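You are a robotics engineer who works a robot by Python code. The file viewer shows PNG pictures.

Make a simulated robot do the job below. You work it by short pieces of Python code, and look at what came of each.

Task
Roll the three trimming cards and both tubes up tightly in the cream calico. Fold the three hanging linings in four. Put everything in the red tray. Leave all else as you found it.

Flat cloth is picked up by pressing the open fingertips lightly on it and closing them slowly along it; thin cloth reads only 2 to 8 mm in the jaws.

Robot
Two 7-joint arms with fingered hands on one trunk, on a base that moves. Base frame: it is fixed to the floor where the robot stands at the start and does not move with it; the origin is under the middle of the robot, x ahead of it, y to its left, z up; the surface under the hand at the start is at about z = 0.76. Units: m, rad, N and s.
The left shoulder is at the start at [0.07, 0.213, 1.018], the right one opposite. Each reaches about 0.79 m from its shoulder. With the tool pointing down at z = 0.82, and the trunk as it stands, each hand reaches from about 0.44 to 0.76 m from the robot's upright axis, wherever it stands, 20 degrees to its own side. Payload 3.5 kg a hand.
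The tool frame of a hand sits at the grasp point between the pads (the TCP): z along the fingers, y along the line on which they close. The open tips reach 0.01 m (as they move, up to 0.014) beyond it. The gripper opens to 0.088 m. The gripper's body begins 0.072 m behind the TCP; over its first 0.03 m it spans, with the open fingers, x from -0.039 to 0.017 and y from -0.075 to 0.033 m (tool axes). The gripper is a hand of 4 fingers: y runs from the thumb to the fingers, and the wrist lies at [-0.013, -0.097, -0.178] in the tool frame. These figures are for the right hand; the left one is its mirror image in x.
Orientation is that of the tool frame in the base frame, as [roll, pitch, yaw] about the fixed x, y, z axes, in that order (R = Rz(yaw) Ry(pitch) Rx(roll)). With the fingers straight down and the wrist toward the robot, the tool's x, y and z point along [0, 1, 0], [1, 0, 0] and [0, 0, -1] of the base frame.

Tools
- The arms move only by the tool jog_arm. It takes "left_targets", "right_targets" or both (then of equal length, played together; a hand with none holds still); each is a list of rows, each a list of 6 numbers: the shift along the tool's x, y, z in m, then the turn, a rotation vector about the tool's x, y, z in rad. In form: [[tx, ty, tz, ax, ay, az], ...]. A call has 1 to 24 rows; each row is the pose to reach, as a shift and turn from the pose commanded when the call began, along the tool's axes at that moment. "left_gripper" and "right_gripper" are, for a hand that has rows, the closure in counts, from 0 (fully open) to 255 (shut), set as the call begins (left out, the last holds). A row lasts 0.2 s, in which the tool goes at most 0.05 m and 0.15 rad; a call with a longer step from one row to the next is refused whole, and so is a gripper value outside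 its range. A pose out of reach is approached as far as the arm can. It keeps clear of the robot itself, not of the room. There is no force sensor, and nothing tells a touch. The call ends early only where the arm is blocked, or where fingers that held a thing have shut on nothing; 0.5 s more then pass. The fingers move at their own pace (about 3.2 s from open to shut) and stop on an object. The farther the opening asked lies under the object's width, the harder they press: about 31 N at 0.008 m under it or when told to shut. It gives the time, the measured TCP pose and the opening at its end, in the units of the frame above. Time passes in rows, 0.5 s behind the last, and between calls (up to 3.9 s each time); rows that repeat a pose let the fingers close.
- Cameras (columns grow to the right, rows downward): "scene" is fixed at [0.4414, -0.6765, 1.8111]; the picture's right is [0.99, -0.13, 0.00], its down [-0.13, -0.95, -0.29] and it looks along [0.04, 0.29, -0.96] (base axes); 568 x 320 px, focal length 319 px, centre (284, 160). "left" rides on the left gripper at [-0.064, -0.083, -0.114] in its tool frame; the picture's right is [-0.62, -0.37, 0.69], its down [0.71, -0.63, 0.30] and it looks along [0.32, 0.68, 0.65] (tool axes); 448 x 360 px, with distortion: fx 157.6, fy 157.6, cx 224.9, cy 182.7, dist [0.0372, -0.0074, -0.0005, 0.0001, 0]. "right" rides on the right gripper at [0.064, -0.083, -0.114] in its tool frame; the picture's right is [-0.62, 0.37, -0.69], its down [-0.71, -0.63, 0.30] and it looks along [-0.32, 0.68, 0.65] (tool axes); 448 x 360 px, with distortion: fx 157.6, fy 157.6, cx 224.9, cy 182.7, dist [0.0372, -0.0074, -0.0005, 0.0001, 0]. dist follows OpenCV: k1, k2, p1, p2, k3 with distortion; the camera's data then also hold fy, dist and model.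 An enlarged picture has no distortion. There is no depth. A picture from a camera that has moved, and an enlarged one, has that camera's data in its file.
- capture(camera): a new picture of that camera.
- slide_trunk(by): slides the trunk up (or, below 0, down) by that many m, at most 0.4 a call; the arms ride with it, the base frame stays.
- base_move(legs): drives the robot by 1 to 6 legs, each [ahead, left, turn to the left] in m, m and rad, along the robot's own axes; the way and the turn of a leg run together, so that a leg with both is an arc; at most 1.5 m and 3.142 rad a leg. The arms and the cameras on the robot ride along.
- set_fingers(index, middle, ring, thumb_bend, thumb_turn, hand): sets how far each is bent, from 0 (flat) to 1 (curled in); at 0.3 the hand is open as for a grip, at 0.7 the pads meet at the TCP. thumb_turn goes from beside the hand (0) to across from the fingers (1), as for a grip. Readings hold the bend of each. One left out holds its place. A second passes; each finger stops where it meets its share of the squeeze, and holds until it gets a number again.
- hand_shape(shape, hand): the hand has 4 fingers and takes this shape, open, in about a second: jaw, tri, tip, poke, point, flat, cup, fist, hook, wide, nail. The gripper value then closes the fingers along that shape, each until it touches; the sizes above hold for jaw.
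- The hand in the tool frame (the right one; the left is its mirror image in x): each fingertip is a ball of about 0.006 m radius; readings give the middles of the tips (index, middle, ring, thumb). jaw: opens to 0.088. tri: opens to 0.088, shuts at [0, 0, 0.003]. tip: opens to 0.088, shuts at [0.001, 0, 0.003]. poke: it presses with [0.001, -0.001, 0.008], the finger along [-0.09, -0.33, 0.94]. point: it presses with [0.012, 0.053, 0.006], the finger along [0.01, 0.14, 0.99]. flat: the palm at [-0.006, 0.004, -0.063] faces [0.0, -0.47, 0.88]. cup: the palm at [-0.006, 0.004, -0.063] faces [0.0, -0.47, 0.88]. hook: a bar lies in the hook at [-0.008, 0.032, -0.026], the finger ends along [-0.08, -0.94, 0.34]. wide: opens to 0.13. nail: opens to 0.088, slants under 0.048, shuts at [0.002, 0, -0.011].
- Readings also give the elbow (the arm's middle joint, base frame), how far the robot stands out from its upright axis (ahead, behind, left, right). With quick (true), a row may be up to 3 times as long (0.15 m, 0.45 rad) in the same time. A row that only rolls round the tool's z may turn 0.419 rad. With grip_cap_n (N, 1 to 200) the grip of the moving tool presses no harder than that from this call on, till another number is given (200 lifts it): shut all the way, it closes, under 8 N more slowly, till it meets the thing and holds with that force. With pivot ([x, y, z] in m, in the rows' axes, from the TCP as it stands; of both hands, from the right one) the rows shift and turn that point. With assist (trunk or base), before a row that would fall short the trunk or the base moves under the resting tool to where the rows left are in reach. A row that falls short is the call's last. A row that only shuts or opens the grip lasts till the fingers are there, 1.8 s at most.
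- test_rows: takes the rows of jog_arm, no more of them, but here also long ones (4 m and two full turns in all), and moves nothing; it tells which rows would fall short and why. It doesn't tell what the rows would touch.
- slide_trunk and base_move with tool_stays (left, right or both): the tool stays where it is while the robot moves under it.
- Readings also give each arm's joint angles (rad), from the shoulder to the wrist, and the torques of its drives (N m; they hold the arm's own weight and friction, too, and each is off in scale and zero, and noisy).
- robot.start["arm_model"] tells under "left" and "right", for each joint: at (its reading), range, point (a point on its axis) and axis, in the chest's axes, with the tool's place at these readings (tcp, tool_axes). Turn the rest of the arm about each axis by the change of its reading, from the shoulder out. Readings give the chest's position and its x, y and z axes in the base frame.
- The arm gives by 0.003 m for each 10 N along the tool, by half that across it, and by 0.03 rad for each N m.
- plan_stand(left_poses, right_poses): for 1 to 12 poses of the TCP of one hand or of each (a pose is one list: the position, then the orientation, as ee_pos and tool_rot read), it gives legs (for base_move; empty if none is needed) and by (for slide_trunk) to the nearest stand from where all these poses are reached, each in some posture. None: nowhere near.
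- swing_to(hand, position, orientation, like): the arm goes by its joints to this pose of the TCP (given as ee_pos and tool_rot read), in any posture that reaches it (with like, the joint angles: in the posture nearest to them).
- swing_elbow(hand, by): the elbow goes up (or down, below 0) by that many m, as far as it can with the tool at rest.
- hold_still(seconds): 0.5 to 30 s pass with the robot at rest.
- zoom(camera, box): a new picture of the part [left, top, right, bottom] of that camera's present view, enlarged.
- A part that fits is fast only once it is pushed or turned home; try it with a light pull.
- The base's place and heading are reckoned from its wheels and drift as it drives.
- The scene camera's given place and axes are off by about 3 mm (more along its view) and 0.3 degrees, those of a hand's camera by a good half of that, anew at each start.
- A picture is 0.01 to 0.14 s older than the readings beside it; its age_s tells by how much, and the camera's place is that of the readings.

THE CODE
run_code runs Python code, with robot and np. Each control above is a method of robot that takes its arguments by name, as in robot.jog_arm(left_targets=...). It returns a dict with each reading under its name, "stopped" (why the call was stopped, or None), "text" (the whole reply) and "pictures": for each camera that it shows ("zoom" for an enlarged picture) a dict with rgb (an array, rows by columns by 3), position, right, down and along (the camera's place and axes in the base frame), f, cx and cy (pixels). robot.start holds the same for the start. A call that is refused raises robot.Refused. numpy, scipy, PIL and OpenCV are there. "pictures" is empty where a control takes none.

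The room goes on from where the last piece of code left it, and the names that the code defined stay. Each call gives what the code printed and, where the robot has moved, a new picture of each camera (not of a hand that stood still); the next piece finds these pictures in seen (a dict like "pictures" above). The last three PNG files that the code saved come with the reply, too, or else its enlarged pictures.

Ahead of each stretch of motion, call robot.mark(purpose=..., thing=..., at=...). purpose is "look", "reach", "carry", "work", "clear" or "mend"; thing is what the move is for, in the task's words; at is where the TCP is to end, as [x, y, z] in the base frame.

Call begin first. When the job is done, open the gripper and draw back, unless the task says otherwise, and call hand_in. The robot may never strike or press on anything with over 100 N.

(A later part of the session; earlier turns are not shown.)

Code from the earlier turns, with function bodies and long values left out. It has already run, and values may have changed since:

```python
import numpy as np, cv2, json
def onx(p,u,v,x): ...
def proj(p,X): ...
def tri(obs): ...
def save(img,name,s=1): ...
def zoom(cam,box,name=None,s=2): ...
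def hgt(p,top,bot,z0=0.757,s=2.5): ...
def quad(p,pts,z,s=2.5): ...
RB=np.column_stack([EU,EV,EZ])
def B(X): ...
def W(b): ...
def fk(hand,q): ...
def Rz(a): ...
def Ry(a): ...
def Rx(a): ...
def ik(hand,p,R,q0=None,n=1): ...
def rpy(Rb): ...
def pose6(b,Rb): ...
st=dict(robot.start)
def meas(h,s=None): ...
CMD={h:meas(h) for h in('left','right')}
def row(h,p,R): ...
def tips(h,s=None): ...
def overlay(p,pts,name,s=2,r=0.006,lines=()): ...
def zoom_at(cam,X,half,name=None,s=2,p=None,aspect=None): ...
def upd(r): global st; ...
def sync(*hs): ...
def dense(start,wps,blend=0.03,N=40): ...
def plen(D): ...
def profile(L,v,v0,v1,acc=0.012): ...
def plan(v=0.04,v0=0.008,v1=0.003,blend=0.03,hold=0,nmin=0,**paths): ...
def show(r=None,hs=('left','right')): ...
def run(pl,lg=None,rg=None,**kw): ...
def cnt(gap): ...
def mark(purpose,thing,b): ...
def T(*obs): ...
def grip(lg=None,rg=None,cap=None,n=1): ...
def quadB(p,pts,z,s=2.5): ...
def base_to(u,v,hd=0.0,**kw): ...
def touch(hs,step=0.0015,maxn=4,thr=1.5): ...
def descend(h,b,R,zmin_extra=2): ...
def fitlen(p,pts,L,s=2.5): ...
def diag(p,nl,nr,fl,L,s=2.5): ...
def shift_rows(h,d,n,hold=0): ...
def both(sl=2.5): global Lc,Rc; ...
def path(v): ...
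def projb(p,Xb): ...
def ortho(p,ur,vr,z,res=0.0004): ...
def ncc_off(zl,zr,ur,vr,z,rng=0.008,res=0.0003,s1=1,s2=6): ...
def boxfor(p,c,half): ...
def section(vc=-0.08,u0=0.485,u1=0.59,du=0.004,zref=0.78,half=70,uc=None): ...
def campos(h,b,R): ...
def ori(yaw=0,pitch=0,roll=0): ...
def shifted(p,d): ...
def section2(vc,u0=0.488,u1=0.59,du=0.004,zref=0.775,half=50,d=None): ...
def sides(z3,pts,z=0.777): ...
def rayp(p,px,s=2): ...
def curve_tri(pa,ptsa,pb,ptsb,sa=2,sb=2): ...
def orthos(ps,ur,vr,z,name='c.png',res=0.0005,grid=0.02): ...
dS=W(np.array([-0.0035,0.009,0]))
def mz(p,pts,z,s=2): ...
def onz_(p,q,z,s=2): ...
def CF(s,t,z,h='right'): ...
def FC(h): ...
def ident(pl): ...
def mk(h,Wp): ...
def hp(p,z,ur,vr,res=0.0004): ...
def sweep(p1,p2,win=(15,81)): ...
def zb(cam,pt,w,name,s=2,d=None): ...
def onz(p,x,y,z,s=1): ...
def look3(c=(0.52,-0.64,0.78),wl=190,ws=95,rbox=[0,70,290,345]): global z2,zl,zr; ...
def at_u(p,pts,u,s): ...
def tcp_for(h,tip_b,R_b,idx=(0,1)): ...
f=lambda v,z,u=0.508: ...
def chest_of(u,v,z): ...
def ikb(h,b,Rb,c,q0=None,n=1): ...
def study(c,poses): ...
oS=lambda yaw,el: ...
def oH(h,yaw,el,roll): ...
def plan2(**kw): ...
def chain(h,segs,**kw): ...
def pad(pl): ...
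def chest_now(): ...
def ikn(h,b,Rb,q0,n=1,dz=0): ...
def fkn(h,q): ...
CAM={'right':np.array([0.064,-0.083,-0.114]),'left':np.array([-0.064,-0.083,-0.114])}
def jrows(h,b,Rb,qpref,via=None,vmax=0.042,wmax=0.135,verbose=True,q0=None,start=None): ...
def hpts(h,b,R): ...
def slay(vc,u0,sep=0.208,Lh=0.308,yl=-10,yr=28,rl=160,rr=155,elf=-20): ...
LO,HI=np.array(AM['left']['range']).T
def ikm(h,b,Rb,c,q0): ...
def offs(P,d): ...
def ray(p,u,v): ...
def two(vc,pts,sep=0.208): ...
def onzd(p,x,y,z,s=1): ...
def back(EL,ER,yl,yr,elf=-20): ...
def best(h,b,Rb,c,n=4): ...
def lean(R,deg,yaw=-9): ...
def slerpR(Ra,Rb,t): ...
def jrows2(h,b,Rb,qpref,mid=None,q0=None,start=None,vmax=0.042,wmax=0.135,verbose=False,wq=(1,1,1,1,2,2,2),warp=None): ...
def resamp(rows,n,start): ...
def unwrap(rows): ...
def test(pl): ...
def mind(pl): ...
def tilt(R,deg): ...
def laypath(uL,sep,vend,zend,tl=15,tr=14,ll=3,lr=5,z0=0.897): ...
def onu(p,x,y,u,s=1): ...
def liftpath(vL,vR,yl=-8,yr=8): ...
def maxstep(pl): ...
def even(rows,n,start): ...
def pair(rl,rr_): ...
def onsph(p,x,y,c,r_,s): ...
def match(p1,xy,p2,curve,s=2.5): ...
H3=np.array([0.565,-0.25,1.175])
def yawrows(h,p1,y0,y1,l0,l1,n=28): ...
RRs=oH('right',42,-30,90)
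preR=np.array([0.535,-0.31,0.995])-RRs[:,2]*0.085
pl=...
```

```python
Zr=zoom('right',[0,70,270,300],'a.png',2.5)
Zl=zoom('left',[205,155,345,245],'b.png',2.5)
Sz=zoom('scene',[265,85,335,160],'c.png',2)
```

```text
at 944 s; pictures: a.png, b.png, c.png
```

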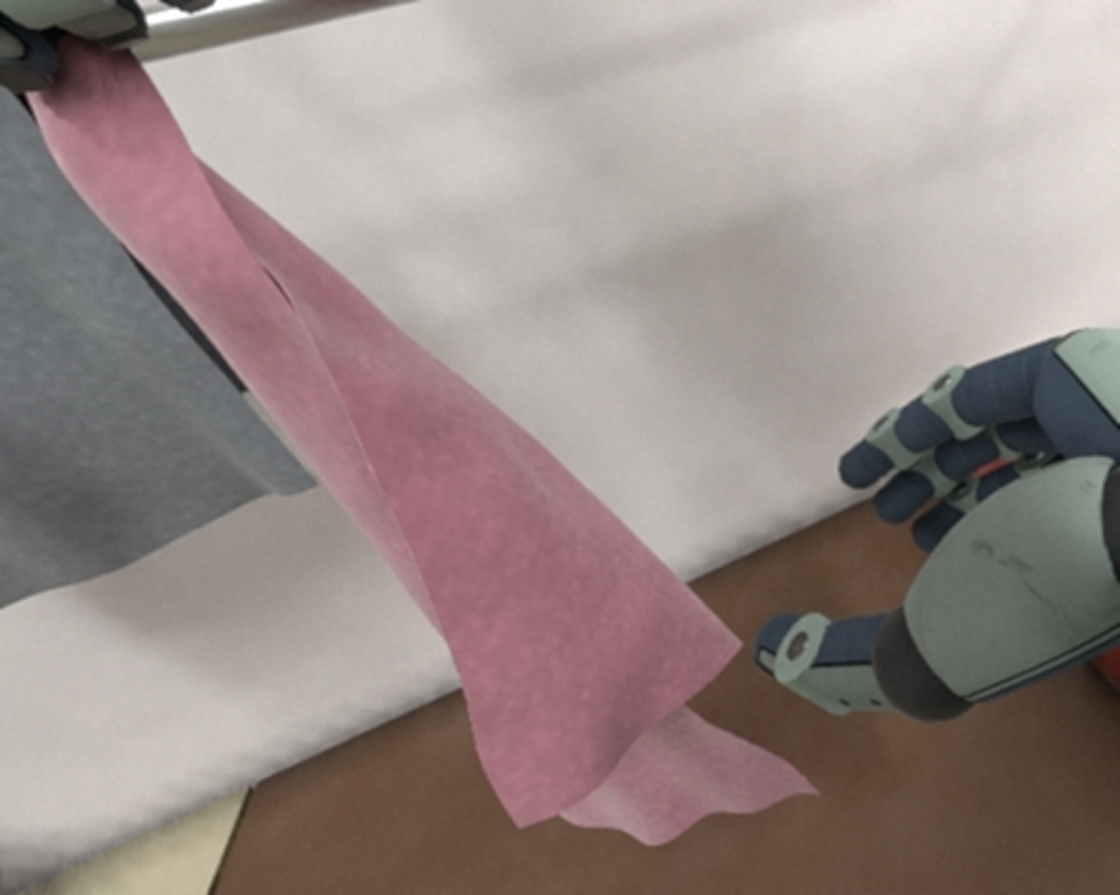

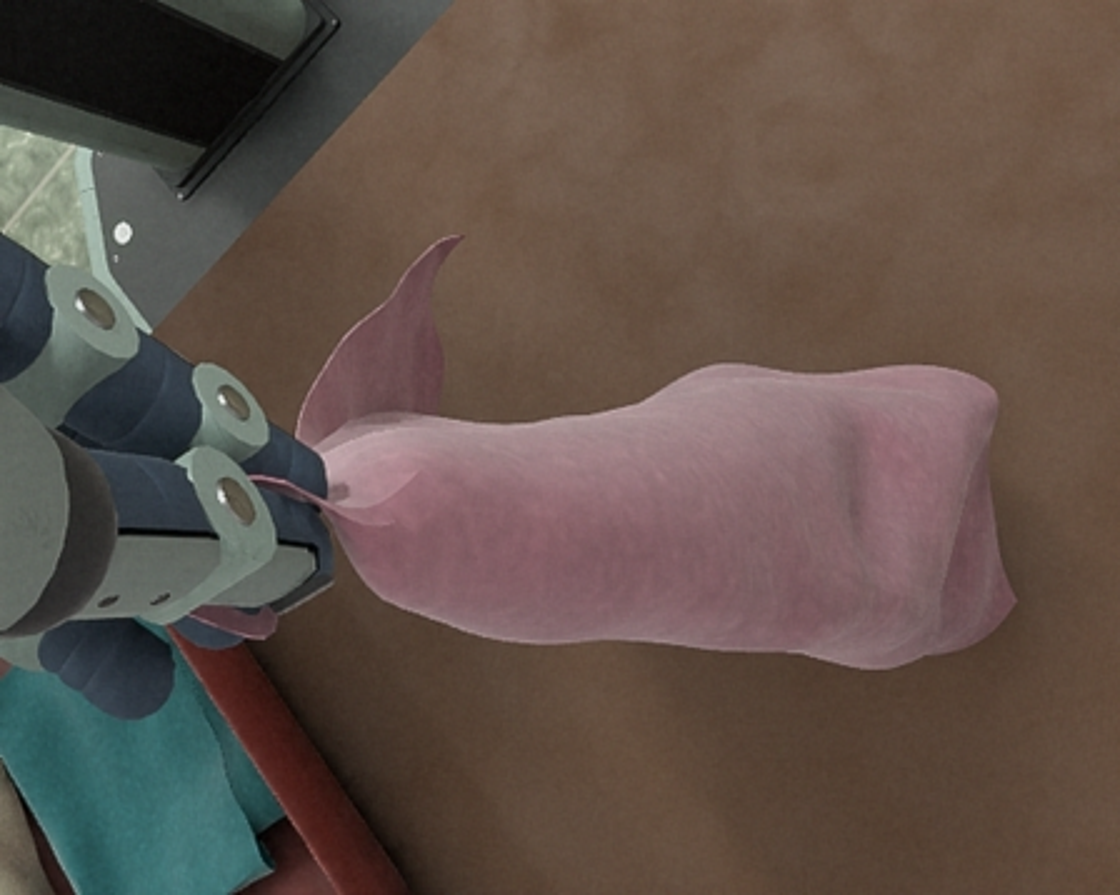

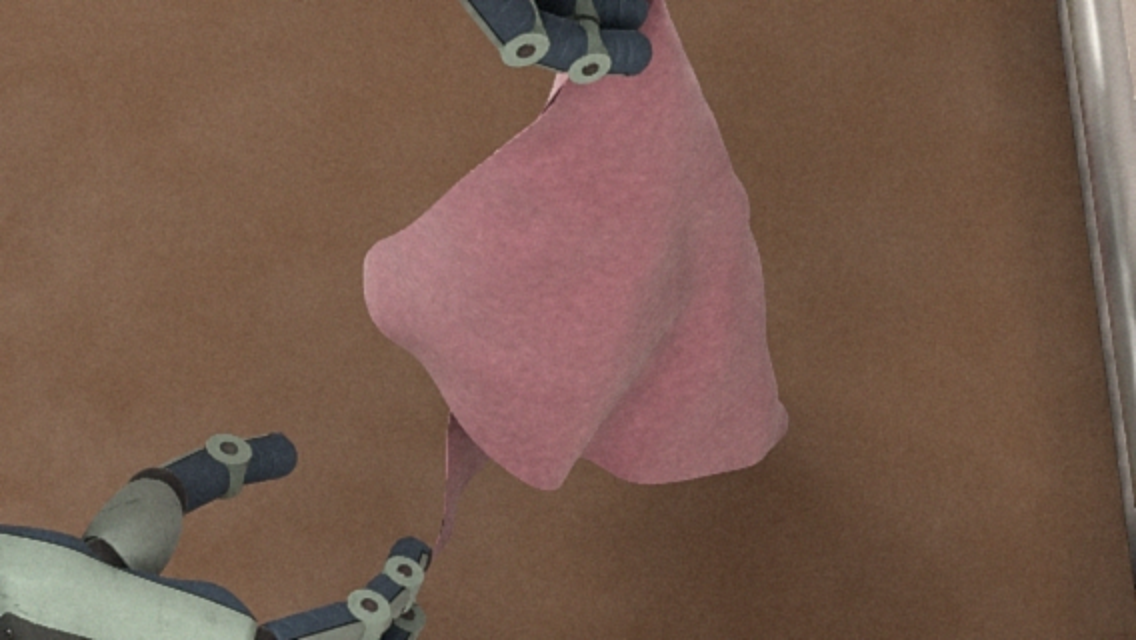

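```python
Szs=shifted(Sz,dS);pL=B(meas('left')[0])
for nm,o in (('L+R(520,828)',((Zl,464,236,2.5),(Zr,520,828,2.5))),('L+R(742,644)',((Zl,464,236,2.5),(Zr,742,644,2.5))),('L+R(819,794)',((Zl,464,236,2.5),(Zr,819,794,2.5))),
   ('S(368,262)+R(520,828)',((Szs,368,262,2),(Zr,520,828,2.5))),('S(553,489)+R(742,644)',((Szs,553,489,2),(Zr,742,644,2.5))),('S(436,560)+R(819,794)',((Szs,436,560,2),(Zr,819,794,2.5))),('L+S',((Zl,464,236,2.5),(Szs,368,262,2))),('L+S2',((Zl,464,236,2.5),(Szs,436,560,2)))):
    X,e=T(*o);print(nm,X,e,np.linalg.norm(X-pL).round(3))
```

```text
L+R(520,828) [ 0.4957 -0.2431  0.9761] [0.0068 0.0068] 0.211
L+R(742,644) [ 0.5027 -0.2809  0.9828] [0.0451 0.0451] 0.205
L+R(819,794) [ 0.4815 -0.2868  0.9144] [0.0399 0.0399] 0.277
S(368,262)+R(520,828) [ 0.4916 -0.2492  0.9887] [0.0056 0.0056] 0.201
S(553,489)+R(742,644) [ 0.5483 -0.316   0.9482] [0.0053 0.0053] 0.237
S(436,560)+R(819,794) [ 0.5082 -0.3193  0.8918] [0.0048 0.0048] 0.298
L+S [ 0.4915 -0.2374  0.9762] [0.0004 0.0004] 0.213
L+S2 [ 0.4818 -0.278   0.8487] [0.0363 0.0363] 0.338
at 944 s; pictures: none, as the robot has not moved
```

```python
hemS=[(368,258),(380,240),(415,222),(470,175),(540,118)];sideS=[(366,262),(364,290),(375,325),(415,355),(450,412),(520,478)]
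hemR=[(520,828),(495,790),(478,755),(462,685),(440,625),(400,530),(345,405)];sideR=[(520,828),(560,815),(600,785),(635,742),(690,700),(742,644)]
H=[];Sd=[]
for xy in ((430,250),(400,285),(345,340),(305,405)):
    a=match(Zl,xy,Zr,hemR);H.append(a[0]);print('hem',xy,a)
for xy in ((445,262),(433,310),(443,360),(442,410)):
    a=match(Zl,xy,Zr,sideR);Sd.append(a[0]);print('side',xy,a)
for xy in ((495,790),(478,755),(462,685)): print('hemR-S',match2 if 0 else '',min(((T((Zr,*xy,2.5),(Szs,*d,2))) for d in np.c_[np.interp(np.linspace(0,4,200),range(5),np.array(hemS)[:,0]),np.interp(np.linspace(0,4,200),range(5),np.array(hemS)[:,1])]),key=lambda x:x[1].max()))
```

```text
hem (430, 250) (array([ 0.4924, -0.2489,  0.9827]), np.float64(0.0041), array([520., 828.]))
hem (400, 285) (array([ 0.4959, -0.2547,  0.9972]), np.float64(0.0), array([500., 797.]))
hem (345, 340) (array([ 0.5088, -0.264 ,  1.0359]), np.float64(0.0), array([453., 661.]))
hem (305, 405) (array([ 0.5241, -0.2694,  1.07  ]), np.float64(0.0), array([395., 518.]))
side (445, 262) (array([ 0.4958, -0.2479,  0.9788]), np.float64(0.0028), array([520., 828.]))
side (433, 310) (array([ 0.4994, -0.2584,  0.9722]), np.float64(0.0), array([560., 815.]))
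side (443, 360) (array([ 0.509, -0.268,  0.963]), np.float64(0.0), array([603., 781.]))
side (442, 410) (array([ 0.5184, -0.2783,  0.9603]), np.float64(0.0001), array([634., 744.]))
hemR-S  (array([ 0.4918, -0.2544,  1.0068]), array([0.0039, 0.0039]))
hemR-S  (array([ 0.4917, -0.2596,  1.021 ]), array([0.0026, 0.0026]))
hemR-S  (array([ 0.4918, -0.2695,  1.0437]), array([0.0019, 0.0019]))
at 944 s; pictures: none, as the robot has not moved
```

```python
c=chest_now()[0];qn=np.array(st['right_joint angles'])
G2=np.array([0.503,-0.264,0.988])
for yaw in (20,35,50):
    s=''
    for el in (15,30):
        for ro in (160,180,200):
            e,q,m,j=ikm('right',G2,oH('right',yaw,el,ro),c,np.array([1.1,0.3,1.7,1.9,-0.3,1.3,0.9]));s+=' el%d,r%d:%.2f(j%d)%s'%(el,ro,m,j,'!' if e>0.002 else '')
    print(yaw,s,q.round(2))
RRg=oH('right',35,30,185);pre2=G2-RRg[:,2]*0.06+[0,0,-0.005]
rr_,_=jrows2('right',pre2,RRg,np.array([1.1,0.3,1.7,1.9,-0.3,1.3,0.9]),mid=(0.455,-0.335,0.99),verbose=True)
r=test({'right':rr_+plan(v=0.02,right=[(G2,RRg)])['right'][-1:]})
```

```text
20  el15,r160:0.17(j2) el15,r180:0.25(j2) el15,r200:0.38(j2) el30,r160:0.02(j2) el30,r180:0.04(j2) el30,r200:0.37(j2) [ 0.37 -0.03  1.65  1.6  -0.9   0.44  0.46]
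35  el15,r160:0.26(j2) el15,r180:0.47(j2) el15,r200:0.61(j2) el30,r160:0.27(j2) el30,r180:0.45(j2) el30,r200:0.58(j2) [ 0.64  0.18  1.49  1.71 -0.67  0.46  0.84]
50  el15,r160:0.54(j2) el15,r180:0.64(j4) el15,r200:0.66(j4) el30,r160:0.52(j2) el30,r180:0.62(j2) el30,r200:0.71(j2) [ 0.8   0.31  1.46  1.73 -0.39  0.26  1.1 ]
right e 0.0001 q1 [ 0.57  0.15  1.27  1.71 -1.07  0.51  0.46] n 17
  tcp [ 0.478 -0.358  1.034] cam [ 0.377 -0.347  1.151] wrist [ 0.3  -0.4   1.12] elbow [ 0.39 -0.68  1.1 ] [ 1.08  0.18  1.5   2.17  0.15  1.96 -0.08]
  tcp [ 0.466 -0.352  1.017] cam [ 0.388 -0.382  1.147] wrist [ 0.3  -0.42  1.11] elbow [ 0.38 -0.71  1.08] [ 1.02  0.28  1.49  2.23 -0.06  1.73  0.02]
  tcp [ 0.458 -0.342  1.   ] cam [ 0.402 -0.417  1.124] wrist [ 0.31 -0.44  1.09] elbow [ 0.36 -0.73  1.07] [ 0.93  0.36  1.46  2.24 -0.3   1.46  0.12]
  tcp [ 0.454 -0.33   0.984] cam [ 0.409 -0.443  1.081] wrist [ 0.31 -0.45  1.06] elbow [ 0.34 -0.74  1.04] [ 0.81  0.39  1.41  2.18 -0.54  1.17  0.22]
  tcp [ 0.454 -0.314  0.968] cam [ 0.401 -0.45   1.021] wrist [ 0.3  -0.44  1.01] elbow [ 0.31 -0.72  1.01] [ 0.68  0.32  1.35  2.02 -0.82  0.83  0.34]
  tcp [ 0.459 -0.297  0.955] cam [ 0.39  -0.435  0.971] wrist [ 0.29 -0.41  0.96] elbow [ 0.29 -0.68  0.99] [ 0.59  0.18  1.29  1.77 -1.04  0.56  0.44]
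  tcp [ 0.46  -0.294  0.953] cam [ 0.389 -0.431  0.963] wrist [ 0.29 -0.41  0.95] elbow [ 0.29 -0.67  0.99] [ 0.57  0.15  1.27  1.71 -1.07  0.51  0.46]
18 rows: every row is in reach
at 944 s; pictures: scene
```

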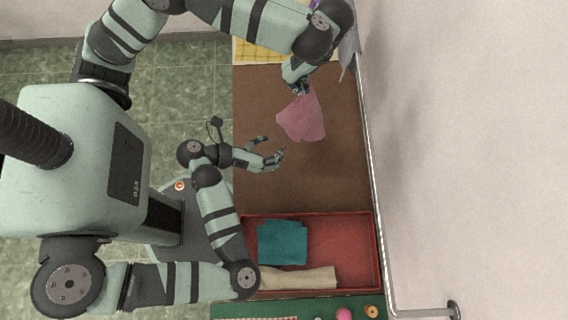

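```python
RRg=oH('right',38,28,190);pre2=G2-RRg[:,2]*0.06+[0,0,-0.003]
rr_,_=jrows2('right',pre2,RRg,np.array([0.7,0.2,1.45,1.75,-0.7,0.5,0.85]),mid=(0.452,-0.335,0.99))
for n in range(len(rr_)-2,60):
    r2=even(rr_,n,CMD['right'])
    if maxstep({'right':r2})[0,1]<0.138: break
r=test({'right':r2});assert 'every row' in r['text']
mark('mend','pink lining',G2)
r=run({'right':r2},rg=cnt(0.045))
both()
Zr=zb('right',G2,200,'b.png',2.5);Zl=zoom('left',[205,155,345,245],'a.png',2.5)
Sz=zoom('scene',[255,95,335,170],'c.png',2);print(st['left_fingertips'])
```

```text
17 rows: every row is in reach
right B [ 0.4611 -0.2968  0.9583] err mm [-0.1 -0.2  1.5] rot [ 0.1 -0.   0. ] gap 0.0439 q [ 0.77  0.19  1.12  1.79 -1.04  0.59  0.7 ]
t 948.0 chest [0.0275, -0.4444, 1.2388] stopped None
[[-0.0055, 0.0053, 0.0037], [0.0088, -0.0013, 0.0026], [0.0225, -0.0001, 0.0002], [-0.0017, -0.001, 0.0032]]
at 948 s; pictures: scene, right, b.png, a.png, c.png
```

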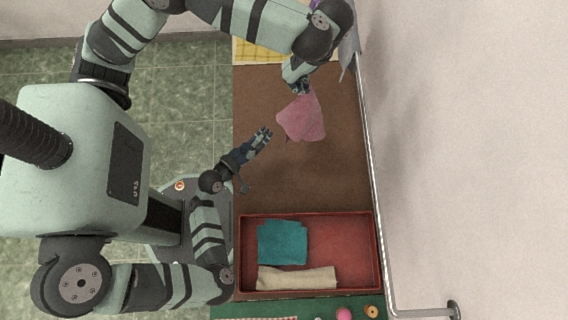

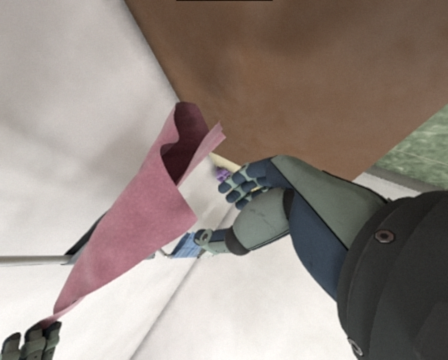

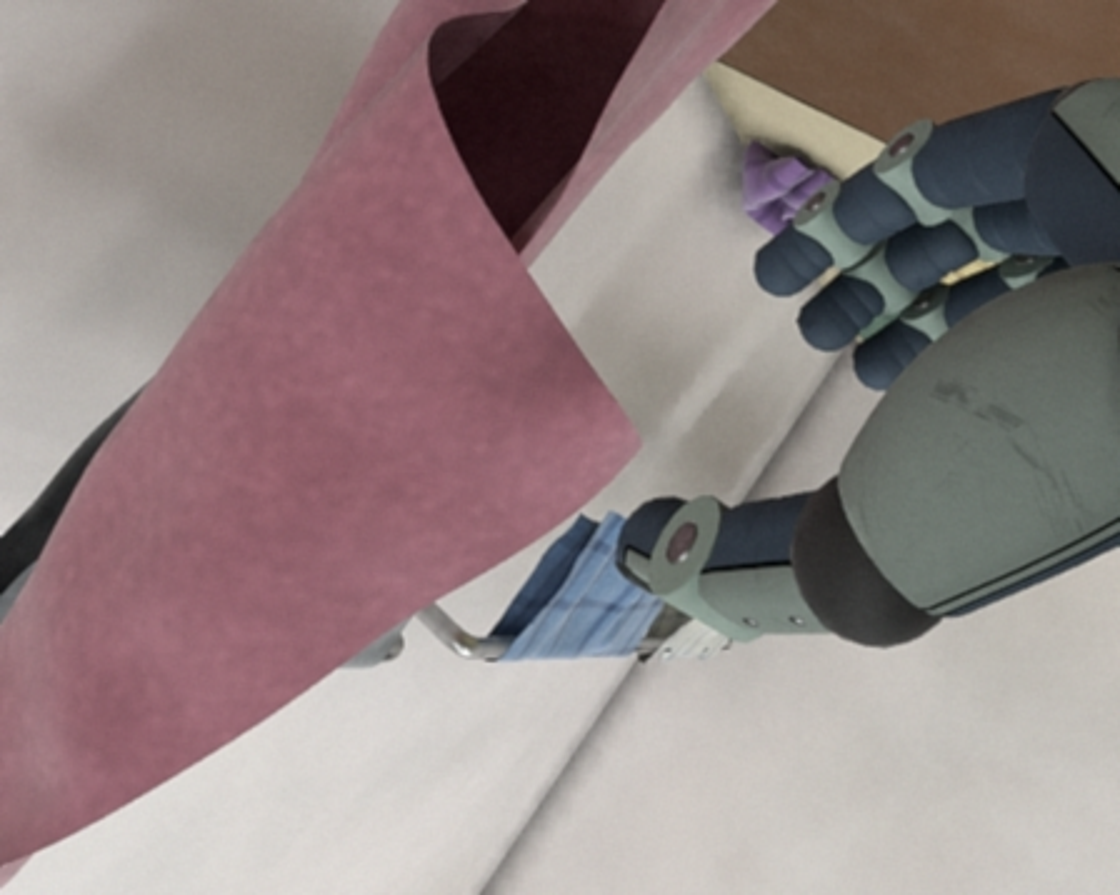

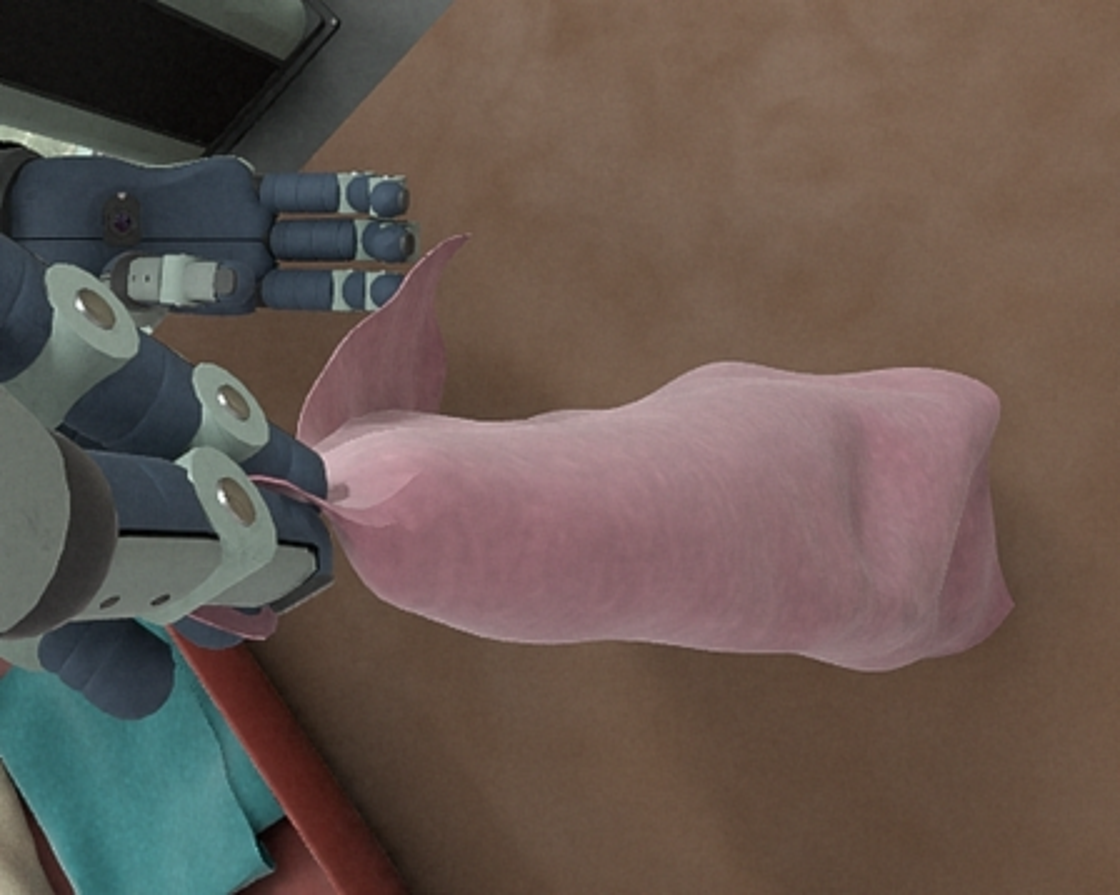

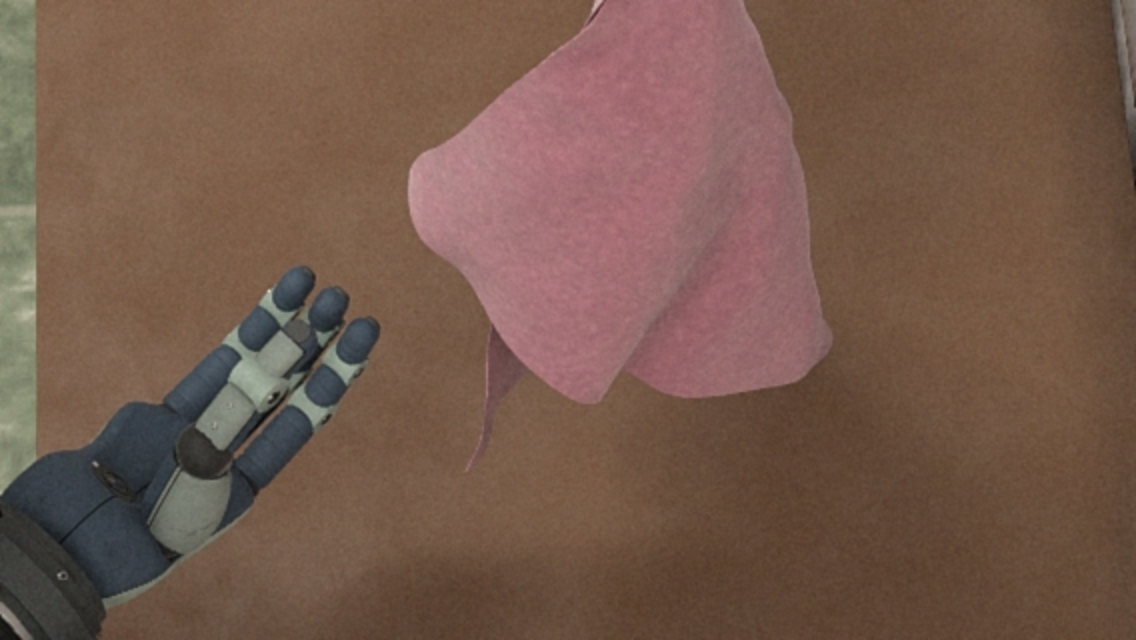

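```python
tp=B(tips('right'));print(tp.round(4))
print([np.round(np.array(projb(Zl,t))*2.5) for t in tp])
# shift the left camera so that it sees the right fingertips where they are told to be
o,d=ray(Zl,395/2.5,241/2.5);P_=W(tp[1]);dl=P_-(o+d*((P_-o)@d));print(B(dl).round(4))
Zls=shifted(Zl,dl)
X,e=T((Zr,640,441,2.5),(Zls,470,235,2.5));print('corner',X,e)
hemL=[(470,235),(440,243),(405,280),(345,340),(305,405)];sideL=[(470,235),(448,258),(435,300),(444,360),(443,410)]
Hh=[match(Zr,xy,Zls,hemL) for xy in ((590,498),(520,548),(430,605))];Ss_=[match(Zr,xy,Zls,sideL) for xy in ((605,385),(560,318),(520,258))]
print(Hh,Ss_)
```

```text
[[ 0.4741 -0.2867  0.9336]
 [ 0.4649 -0.2767  0.9365]
 [ 0.4535 -0.2682  0.9365]
 [ 0.4548 -0.3082  0.9839]]
[array([362., 322.]), array([361., 279.]), array([357., 234.]), array([203., 317.])]
[ 0.0017 -0.0155  0.0027]
corner [ 0.4938 -0.2521  0.9758] [0.0001 0.0001]
[(array([ 0.4951, -0.2547,  0.9914]), np.float64(0.0003), array([447., 241.])), (array([ 0.5   , -0.258 ,  1.0076]), np.float64(0.0), array([428., 256.])), (array([ 0.5063, -0.2637,  1.0257]), np.float64(0.0), array([401., 284.]))] [(array([ 0.4979, -0.2725,  0.9699]), np.float64(0.0001), array([435., 300.])), (array([ 0.5096, -0.2829,  0.9639]), np.float64(0.0001), array([443., 356.])), (array([ 0.5184, -0.2938,  0.9588]), np.float64(0.0), array([443., 405.]))]
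at 948 s; pictures: none, as the robot has not moved
```

```python
G2=np.array([0.503,-0.267,0.987])
pl=plan(v=0.018,v0=0.006,v1=0.003,blend=0.012,right=[(G2+[-0.012,-0.009,-0.018],RRg),(G2,RRg)]);r=test(pl);assert 'every row' in r['text']
r=run(pl)
both()
Zr=zb('right',G2,130,'b.png',2.5);Zl=zoom('left',[215,160,305,230],'a.png',2.5)
```

```text
5 rows: every row is in reach
right B [ 0.5039 -0.2667  0.9884] err mm [0.9 0.3 1.4] rot [ 0.2 -0.   0. ] gap 0.0439 q [ 0.87  0.14  1.22  1.72 -0.86  0.67  0.85]
t 949.4 chest [0.0277, -0.4444, 1.2387] stopped None
at 949 s; pictures: scene, right, b.png, a.png
```

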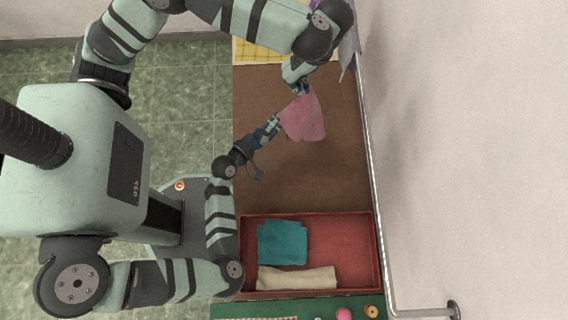

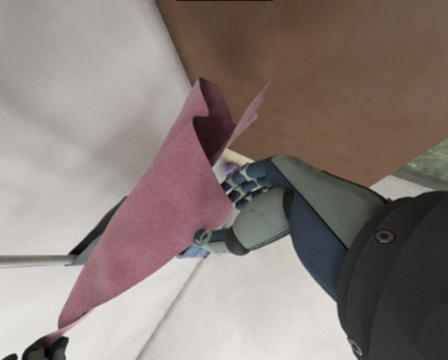

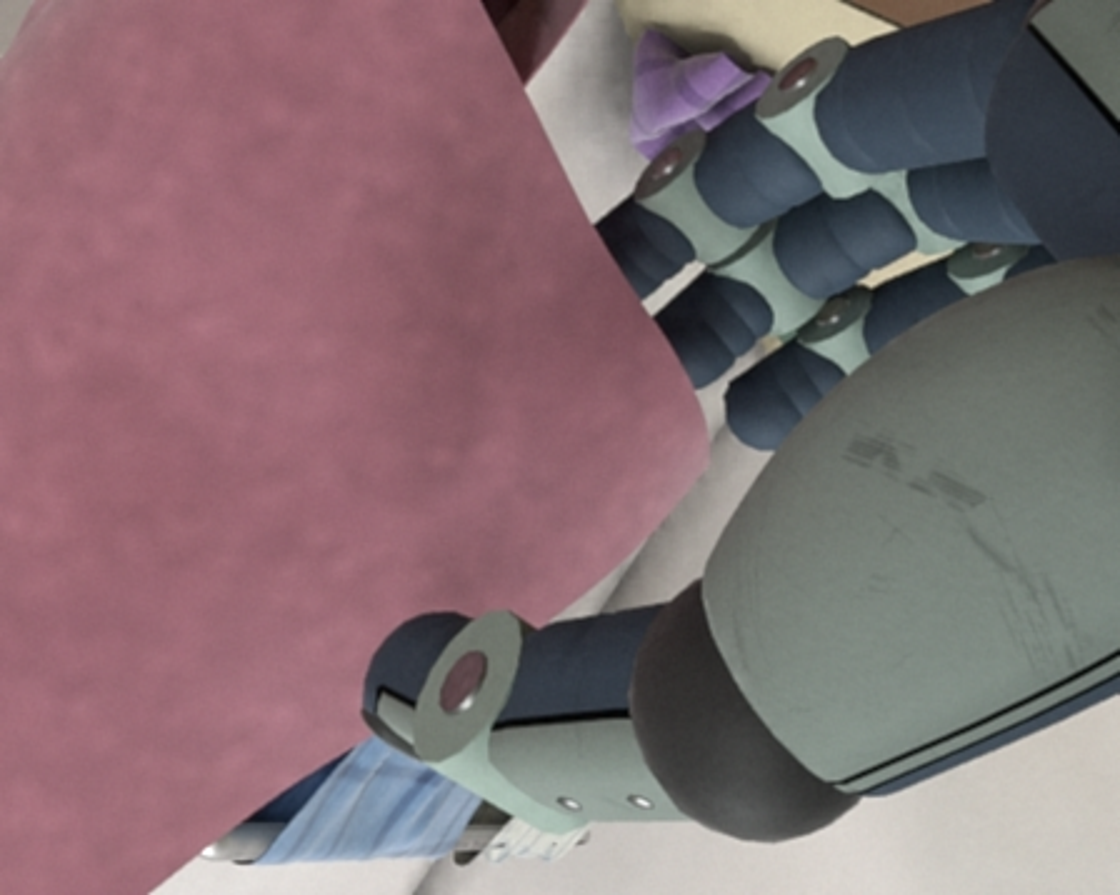

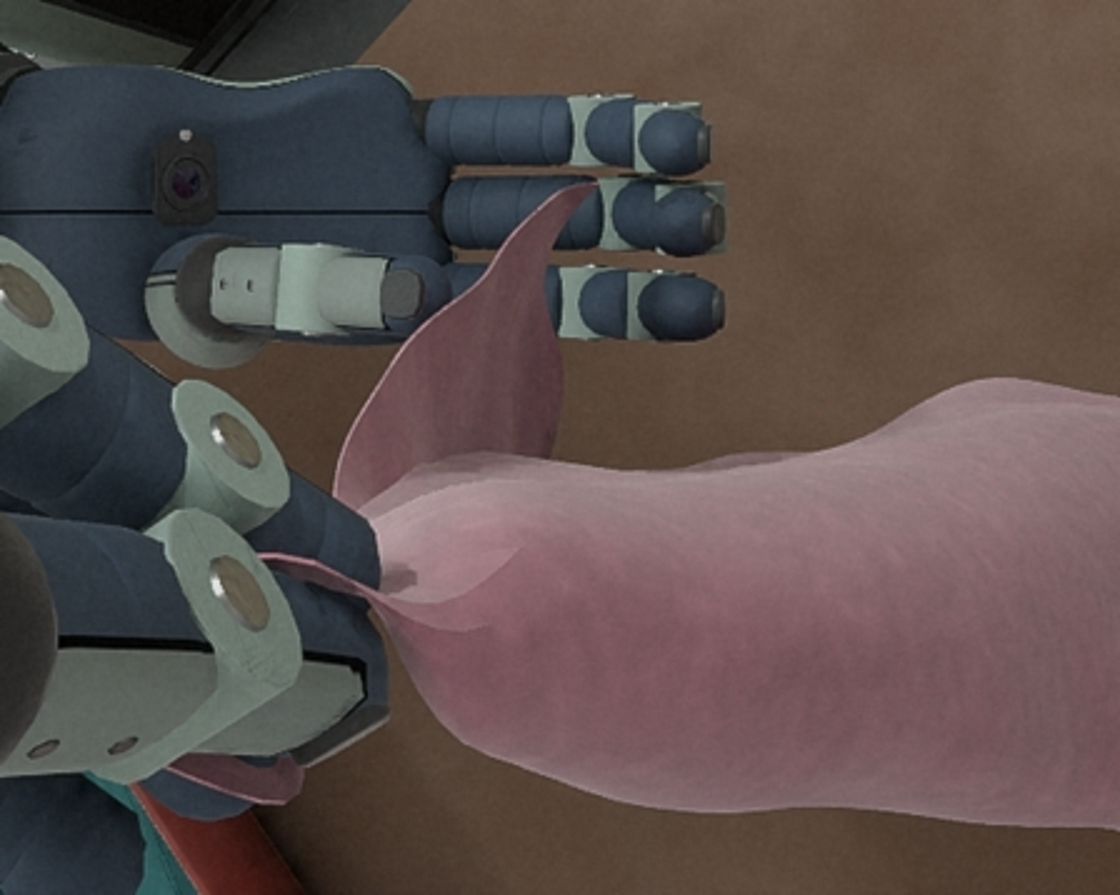

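```python
r=grip(rg=255,cap=7,n=2)
both()
Zr=zb('right',G2,110,'b.png',2.5);Zl=zoom('left',[215,160,305,230],'a.png',2.5)
print(st['left_fingertips'])
```

```text
right B [ 0.5039 -0.2669  0.9881] err mm [0.9 0.1 1.1] rot [ 0.2 -0.  -0.1] gap 0.0 q [ 0.87  0.14  1.22  1.72 -0.86  0.67  0.85]
t 952.3 chest [0.0278, -0.4444, 1.2387] stopped None
  tips [[0.0045, 0.0059, 0.0043], [-0.0089, -0.0004, 0.004], [-0.023, -0.0009, 0.0009], [0.0011, -0.0039, 0.0037]] [0.67, 0.71, 0.72, 0.32, 1.0]
[[-0.0055, 0.0053, 0.0037], [0.0088, -0.0013, 0.0026], [0.0225, -0.0001, 0.0002], [-0.0017, -0.001, 0.0032]]
at 953 s; pictures: scene, right, b.png, a.png
```

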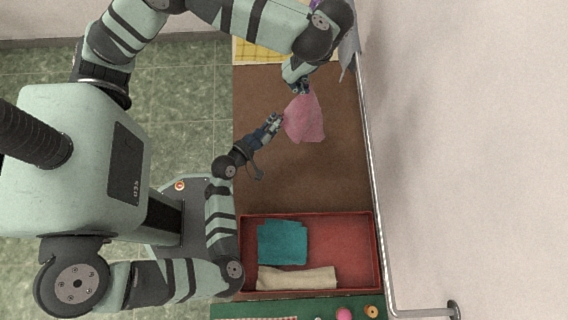

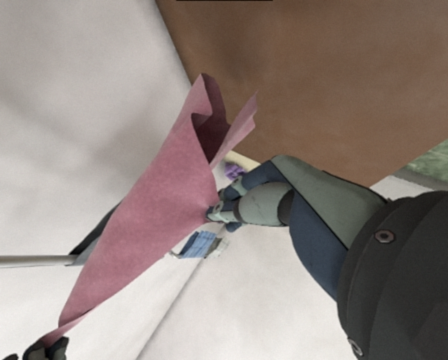

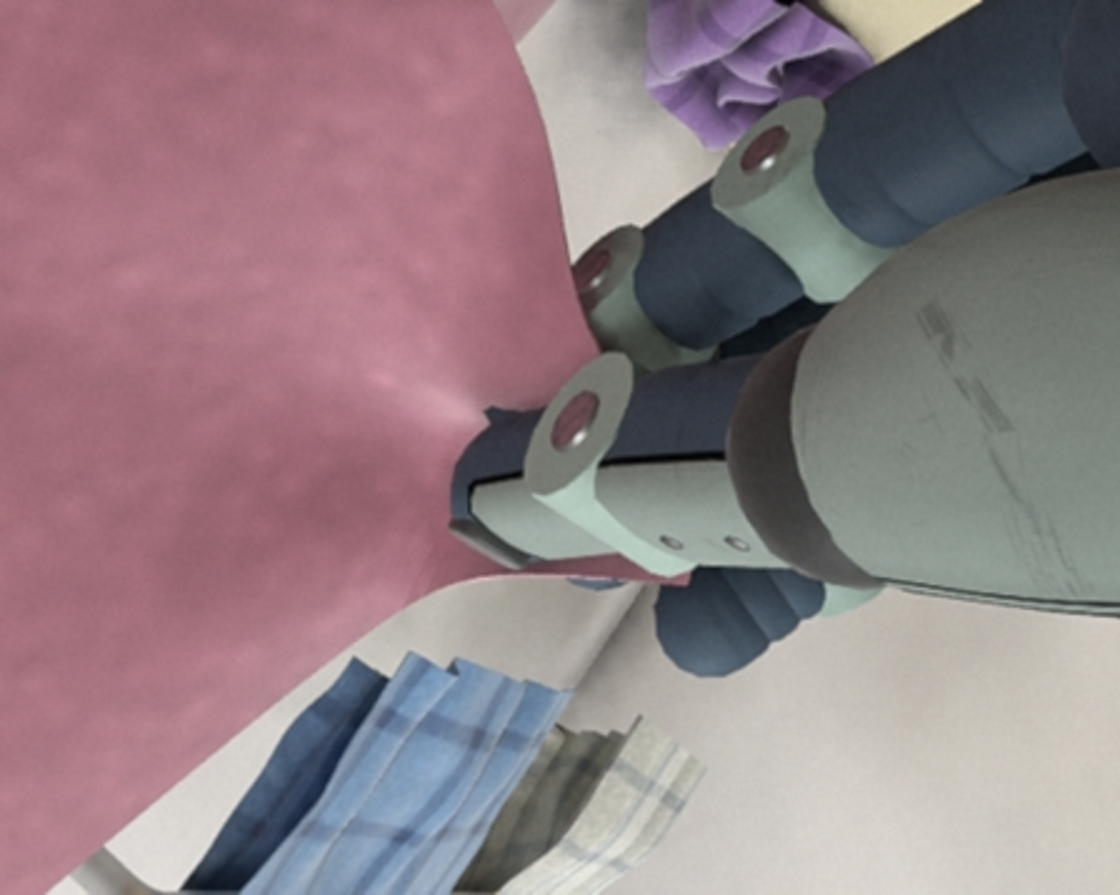

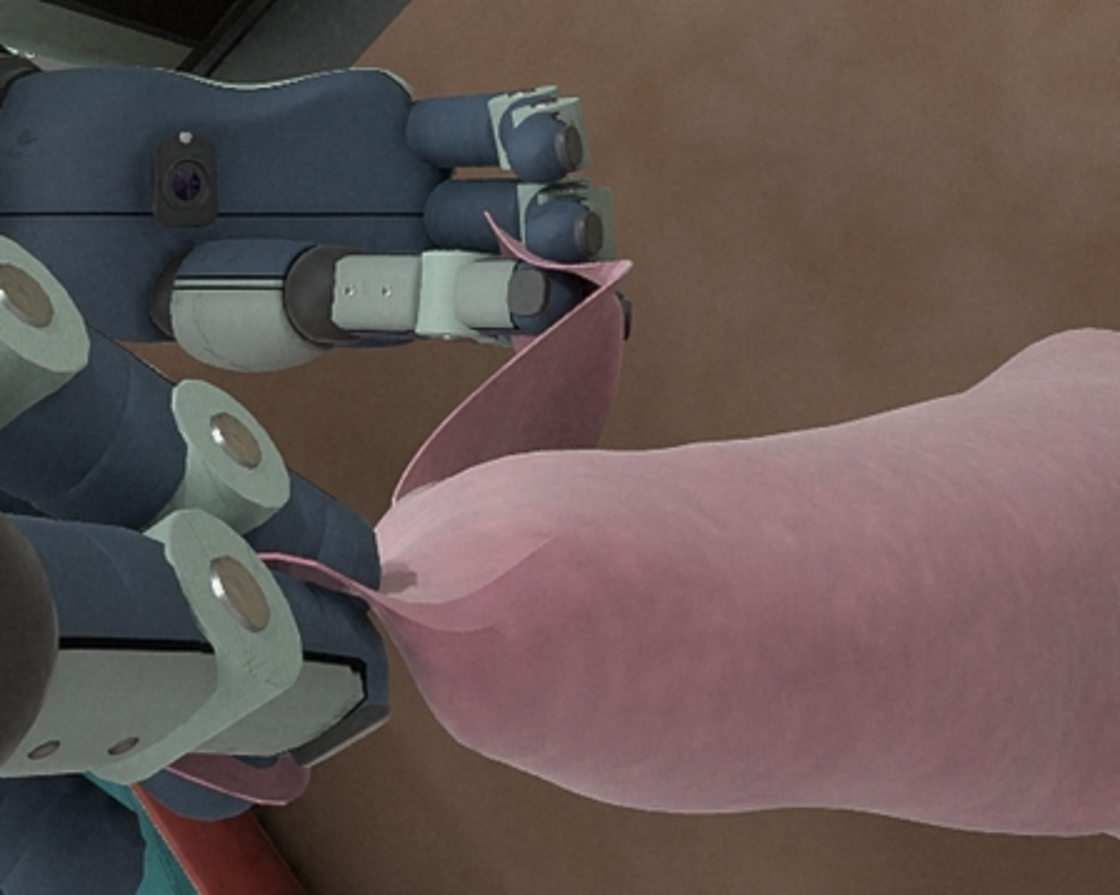

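```python
print(meas('left'), meas('right'))
both()
zoom('scene',[200,60,400,220],'c.png',5)
```

```text
(array([ 0.5411, -0.2972,  1.1756]), array([[-0.0542, -0.9384,  0.3412],
       [-0.9984,  0.0454, -0.0336],
       [ 0.016 , -0.3425, -0.9394]])) (array([ 0.4793, -0.309 ,  0.9881]), array([[ 0.6055,  0.2936,  0.7397],
       [-0.7805,  0.4005,  0.4799],
       [-0.1554, -0.868 ,  0.4717]]))
at 953 s; pictures: a.png, b.png
```

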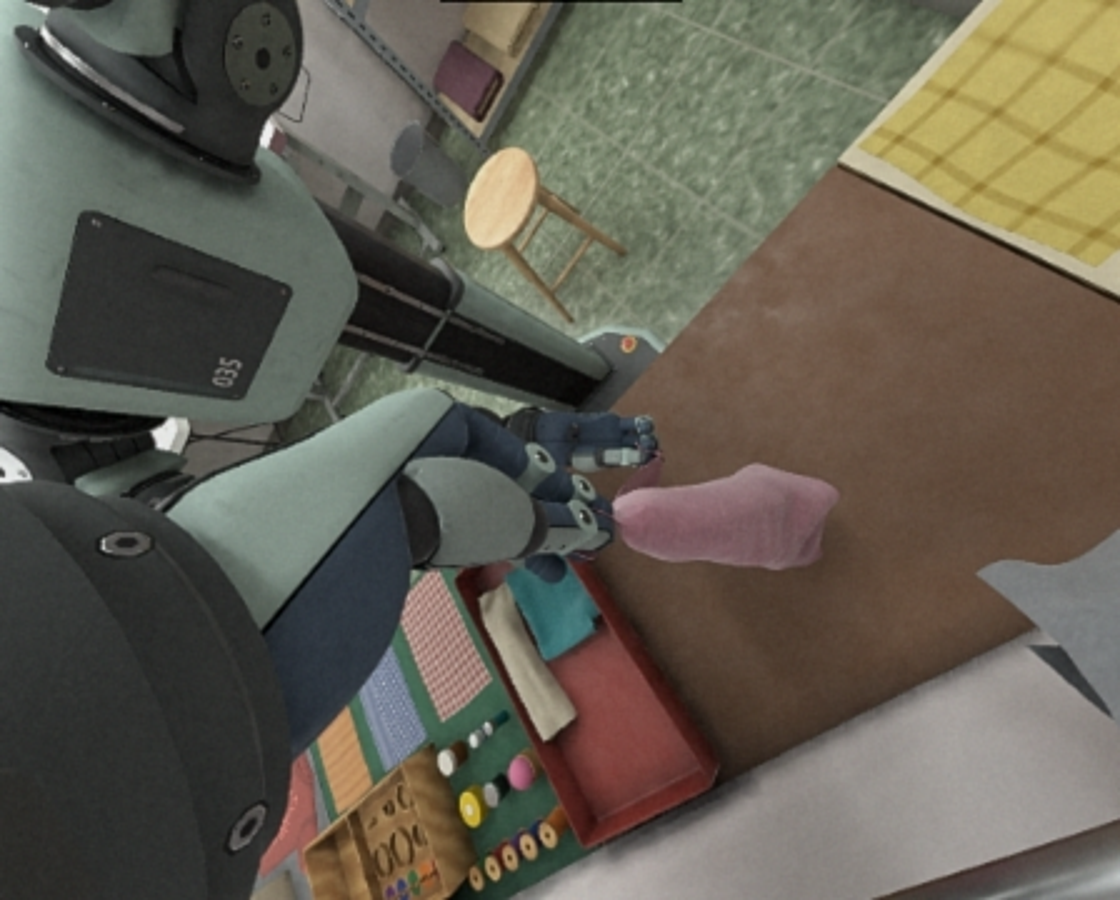

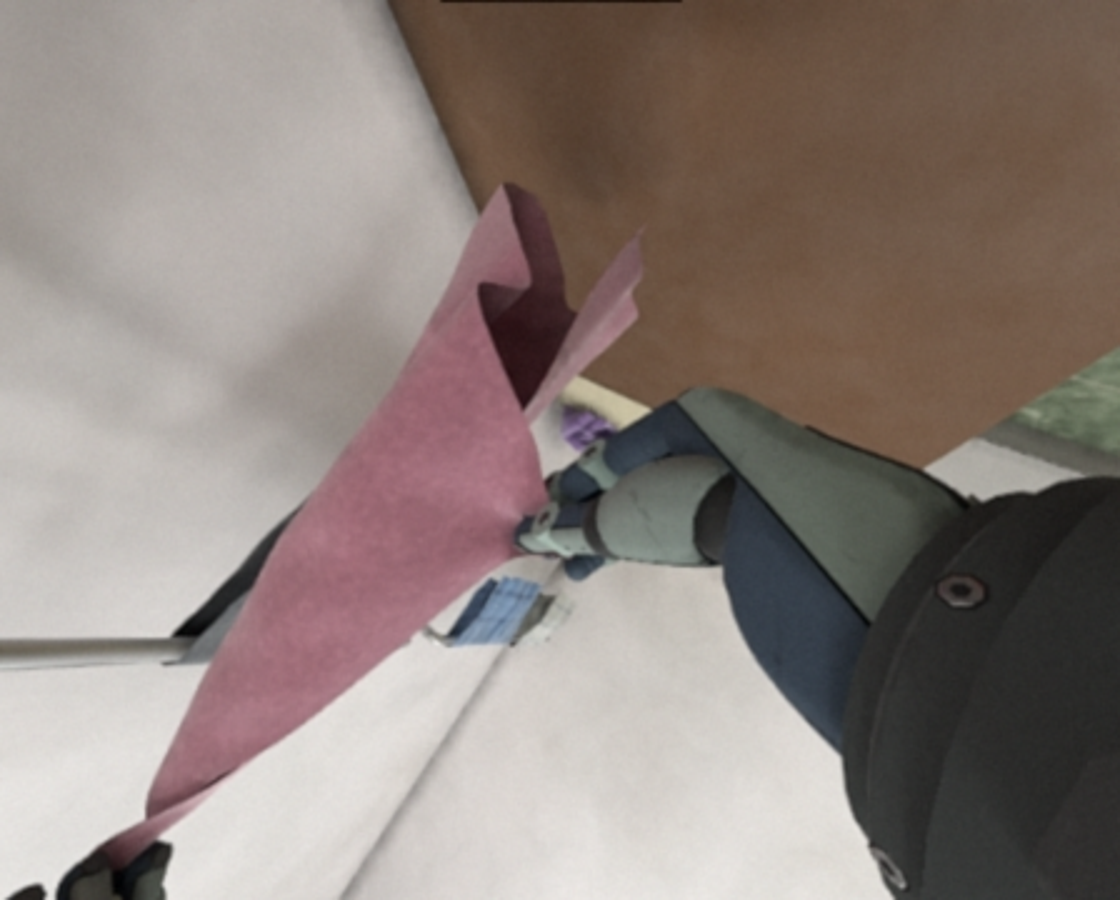

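```python
z=zoom('scene',[200,60,400,220],'c.png',2)
print(z['rgb'].shape)
sc=robot.capture(camera='scene')['pictures']['scene'];save(sc['rgb'],'d.png',2)
print({k:(np.round(v,3) if not isinstance(v,(str,dict,type(None))) else None) for k,v in st.items() if k not in('text','pictures')})
print(B(CMD['left'][0]),B(CMD['right'][0]),CAM,LO,HI,chest_now())
```

```text
(320, 568, 3)
{'stopped': None, 'time_s': np.float64(952.3), 'left_ee_pos': array([ 0.541, -0.297,  1.176]), 'left_tool_rot': array([-2.792, -0.016, -1.625]), 'left_finger_gap': np.float64(0.0), 'left_shape': None, 'left_bend': array([0.66, 0.72, 0.72, 0.32, 1.  ]), 'left_fingertips': array([[-0.006,  0.005,  0.004],
       [ 0.009, -0.001,  0.003],
       [ 0.022, -0.   ,  0.   ],
       [-0.002, -0.001,  0.003]]), 'left_joint angles': array([ 2.436,  0.014,  0.4  ,  1.239,  1.213, -1.415,  2.32 ]), 'left_joint torques': array([13.31,  1.55,  0.63, -5.58,  0.18, -0.18,  0.06]), 'left_elbow': array([ 0.322, -0.264,  1.446]), 'right_ee_pos': array([ 0.479, -0.309,  0.988]), 'right_tool_rot': array([-1.073,  0.156, -0.911]), 'right_finger_gap': np.float64(0.0), 'right_shape': None, 'right_bend': array([0.67, 0.71, 0.72, 0.32, 1.  ]), 'right_fingertips': array([[ 0.004,  0.006,  0.004],
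       [-0.009, -0.   ,  0.004],
       [-0.023, -0.001,  0.001],
       [ 0.001, -0.004,  0.004]]), 'right_joint angles': array([ 0.871,  0.136,  1.215,  1.723, -0.86 ,  0.67 ,  0.853]), 'right_joint torques': array([10.61, -3.69,  4.81,  3.48, -0.87, -0.51, -0.01]), 'right_elbow': array([ 0.293, -0.695,  1.04 ]), 'trunk travel left (down, up)': array([-0.802,  0.038]), 'robot x, y, heading': array([ 0.022, -0.444, -0.086]), 'stands out': array([0.59, 0.26, 0.28, 0.28]), 'chest position': array([ 0.028, -0.444,  1.239]), 'chest axes': array([[ 0.996, -0.085, -0.003],
       [ 0.085,  0.996, -0.   ],
       [ 0.003,  0.   ,  1.   ]]), 'arm_model': None, "left joints allow a turn about the tool's z of": array([ 6.283, -0.698]), "right joints allow a turn about the tool's z of": array([ 2.094, -0.698]), 'stopped in row 1 (right hand)': None, 'stopped in row 4 (left hand)': None, 'stopped in row 4 (right hand)': None}
[ 0.565 -0.25   1.175] [ 0.503 -0.267  0.987] {'right': array([ 0.064, -0.083, -0.114]), 'left': array([-0.064, -0.083, -0.114])} [-1.1519 -0.4014 -2.5656  0.0349 -1.4661 -2.0071 -3.002 ] [2.9671 2.5656 2.5656 2.5133 1.4661 2.0071 3.002 ] (array([ 0.0657, -0.4404,  1.2387]), array([[ 1.    , -0.    ,  0.0032],
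       [ 0.    ,  1.    ,  0.0004],
       [-0.0032, -0.0004,  1.    ]]))
at 953 s; pictures: c.png, d.png
```

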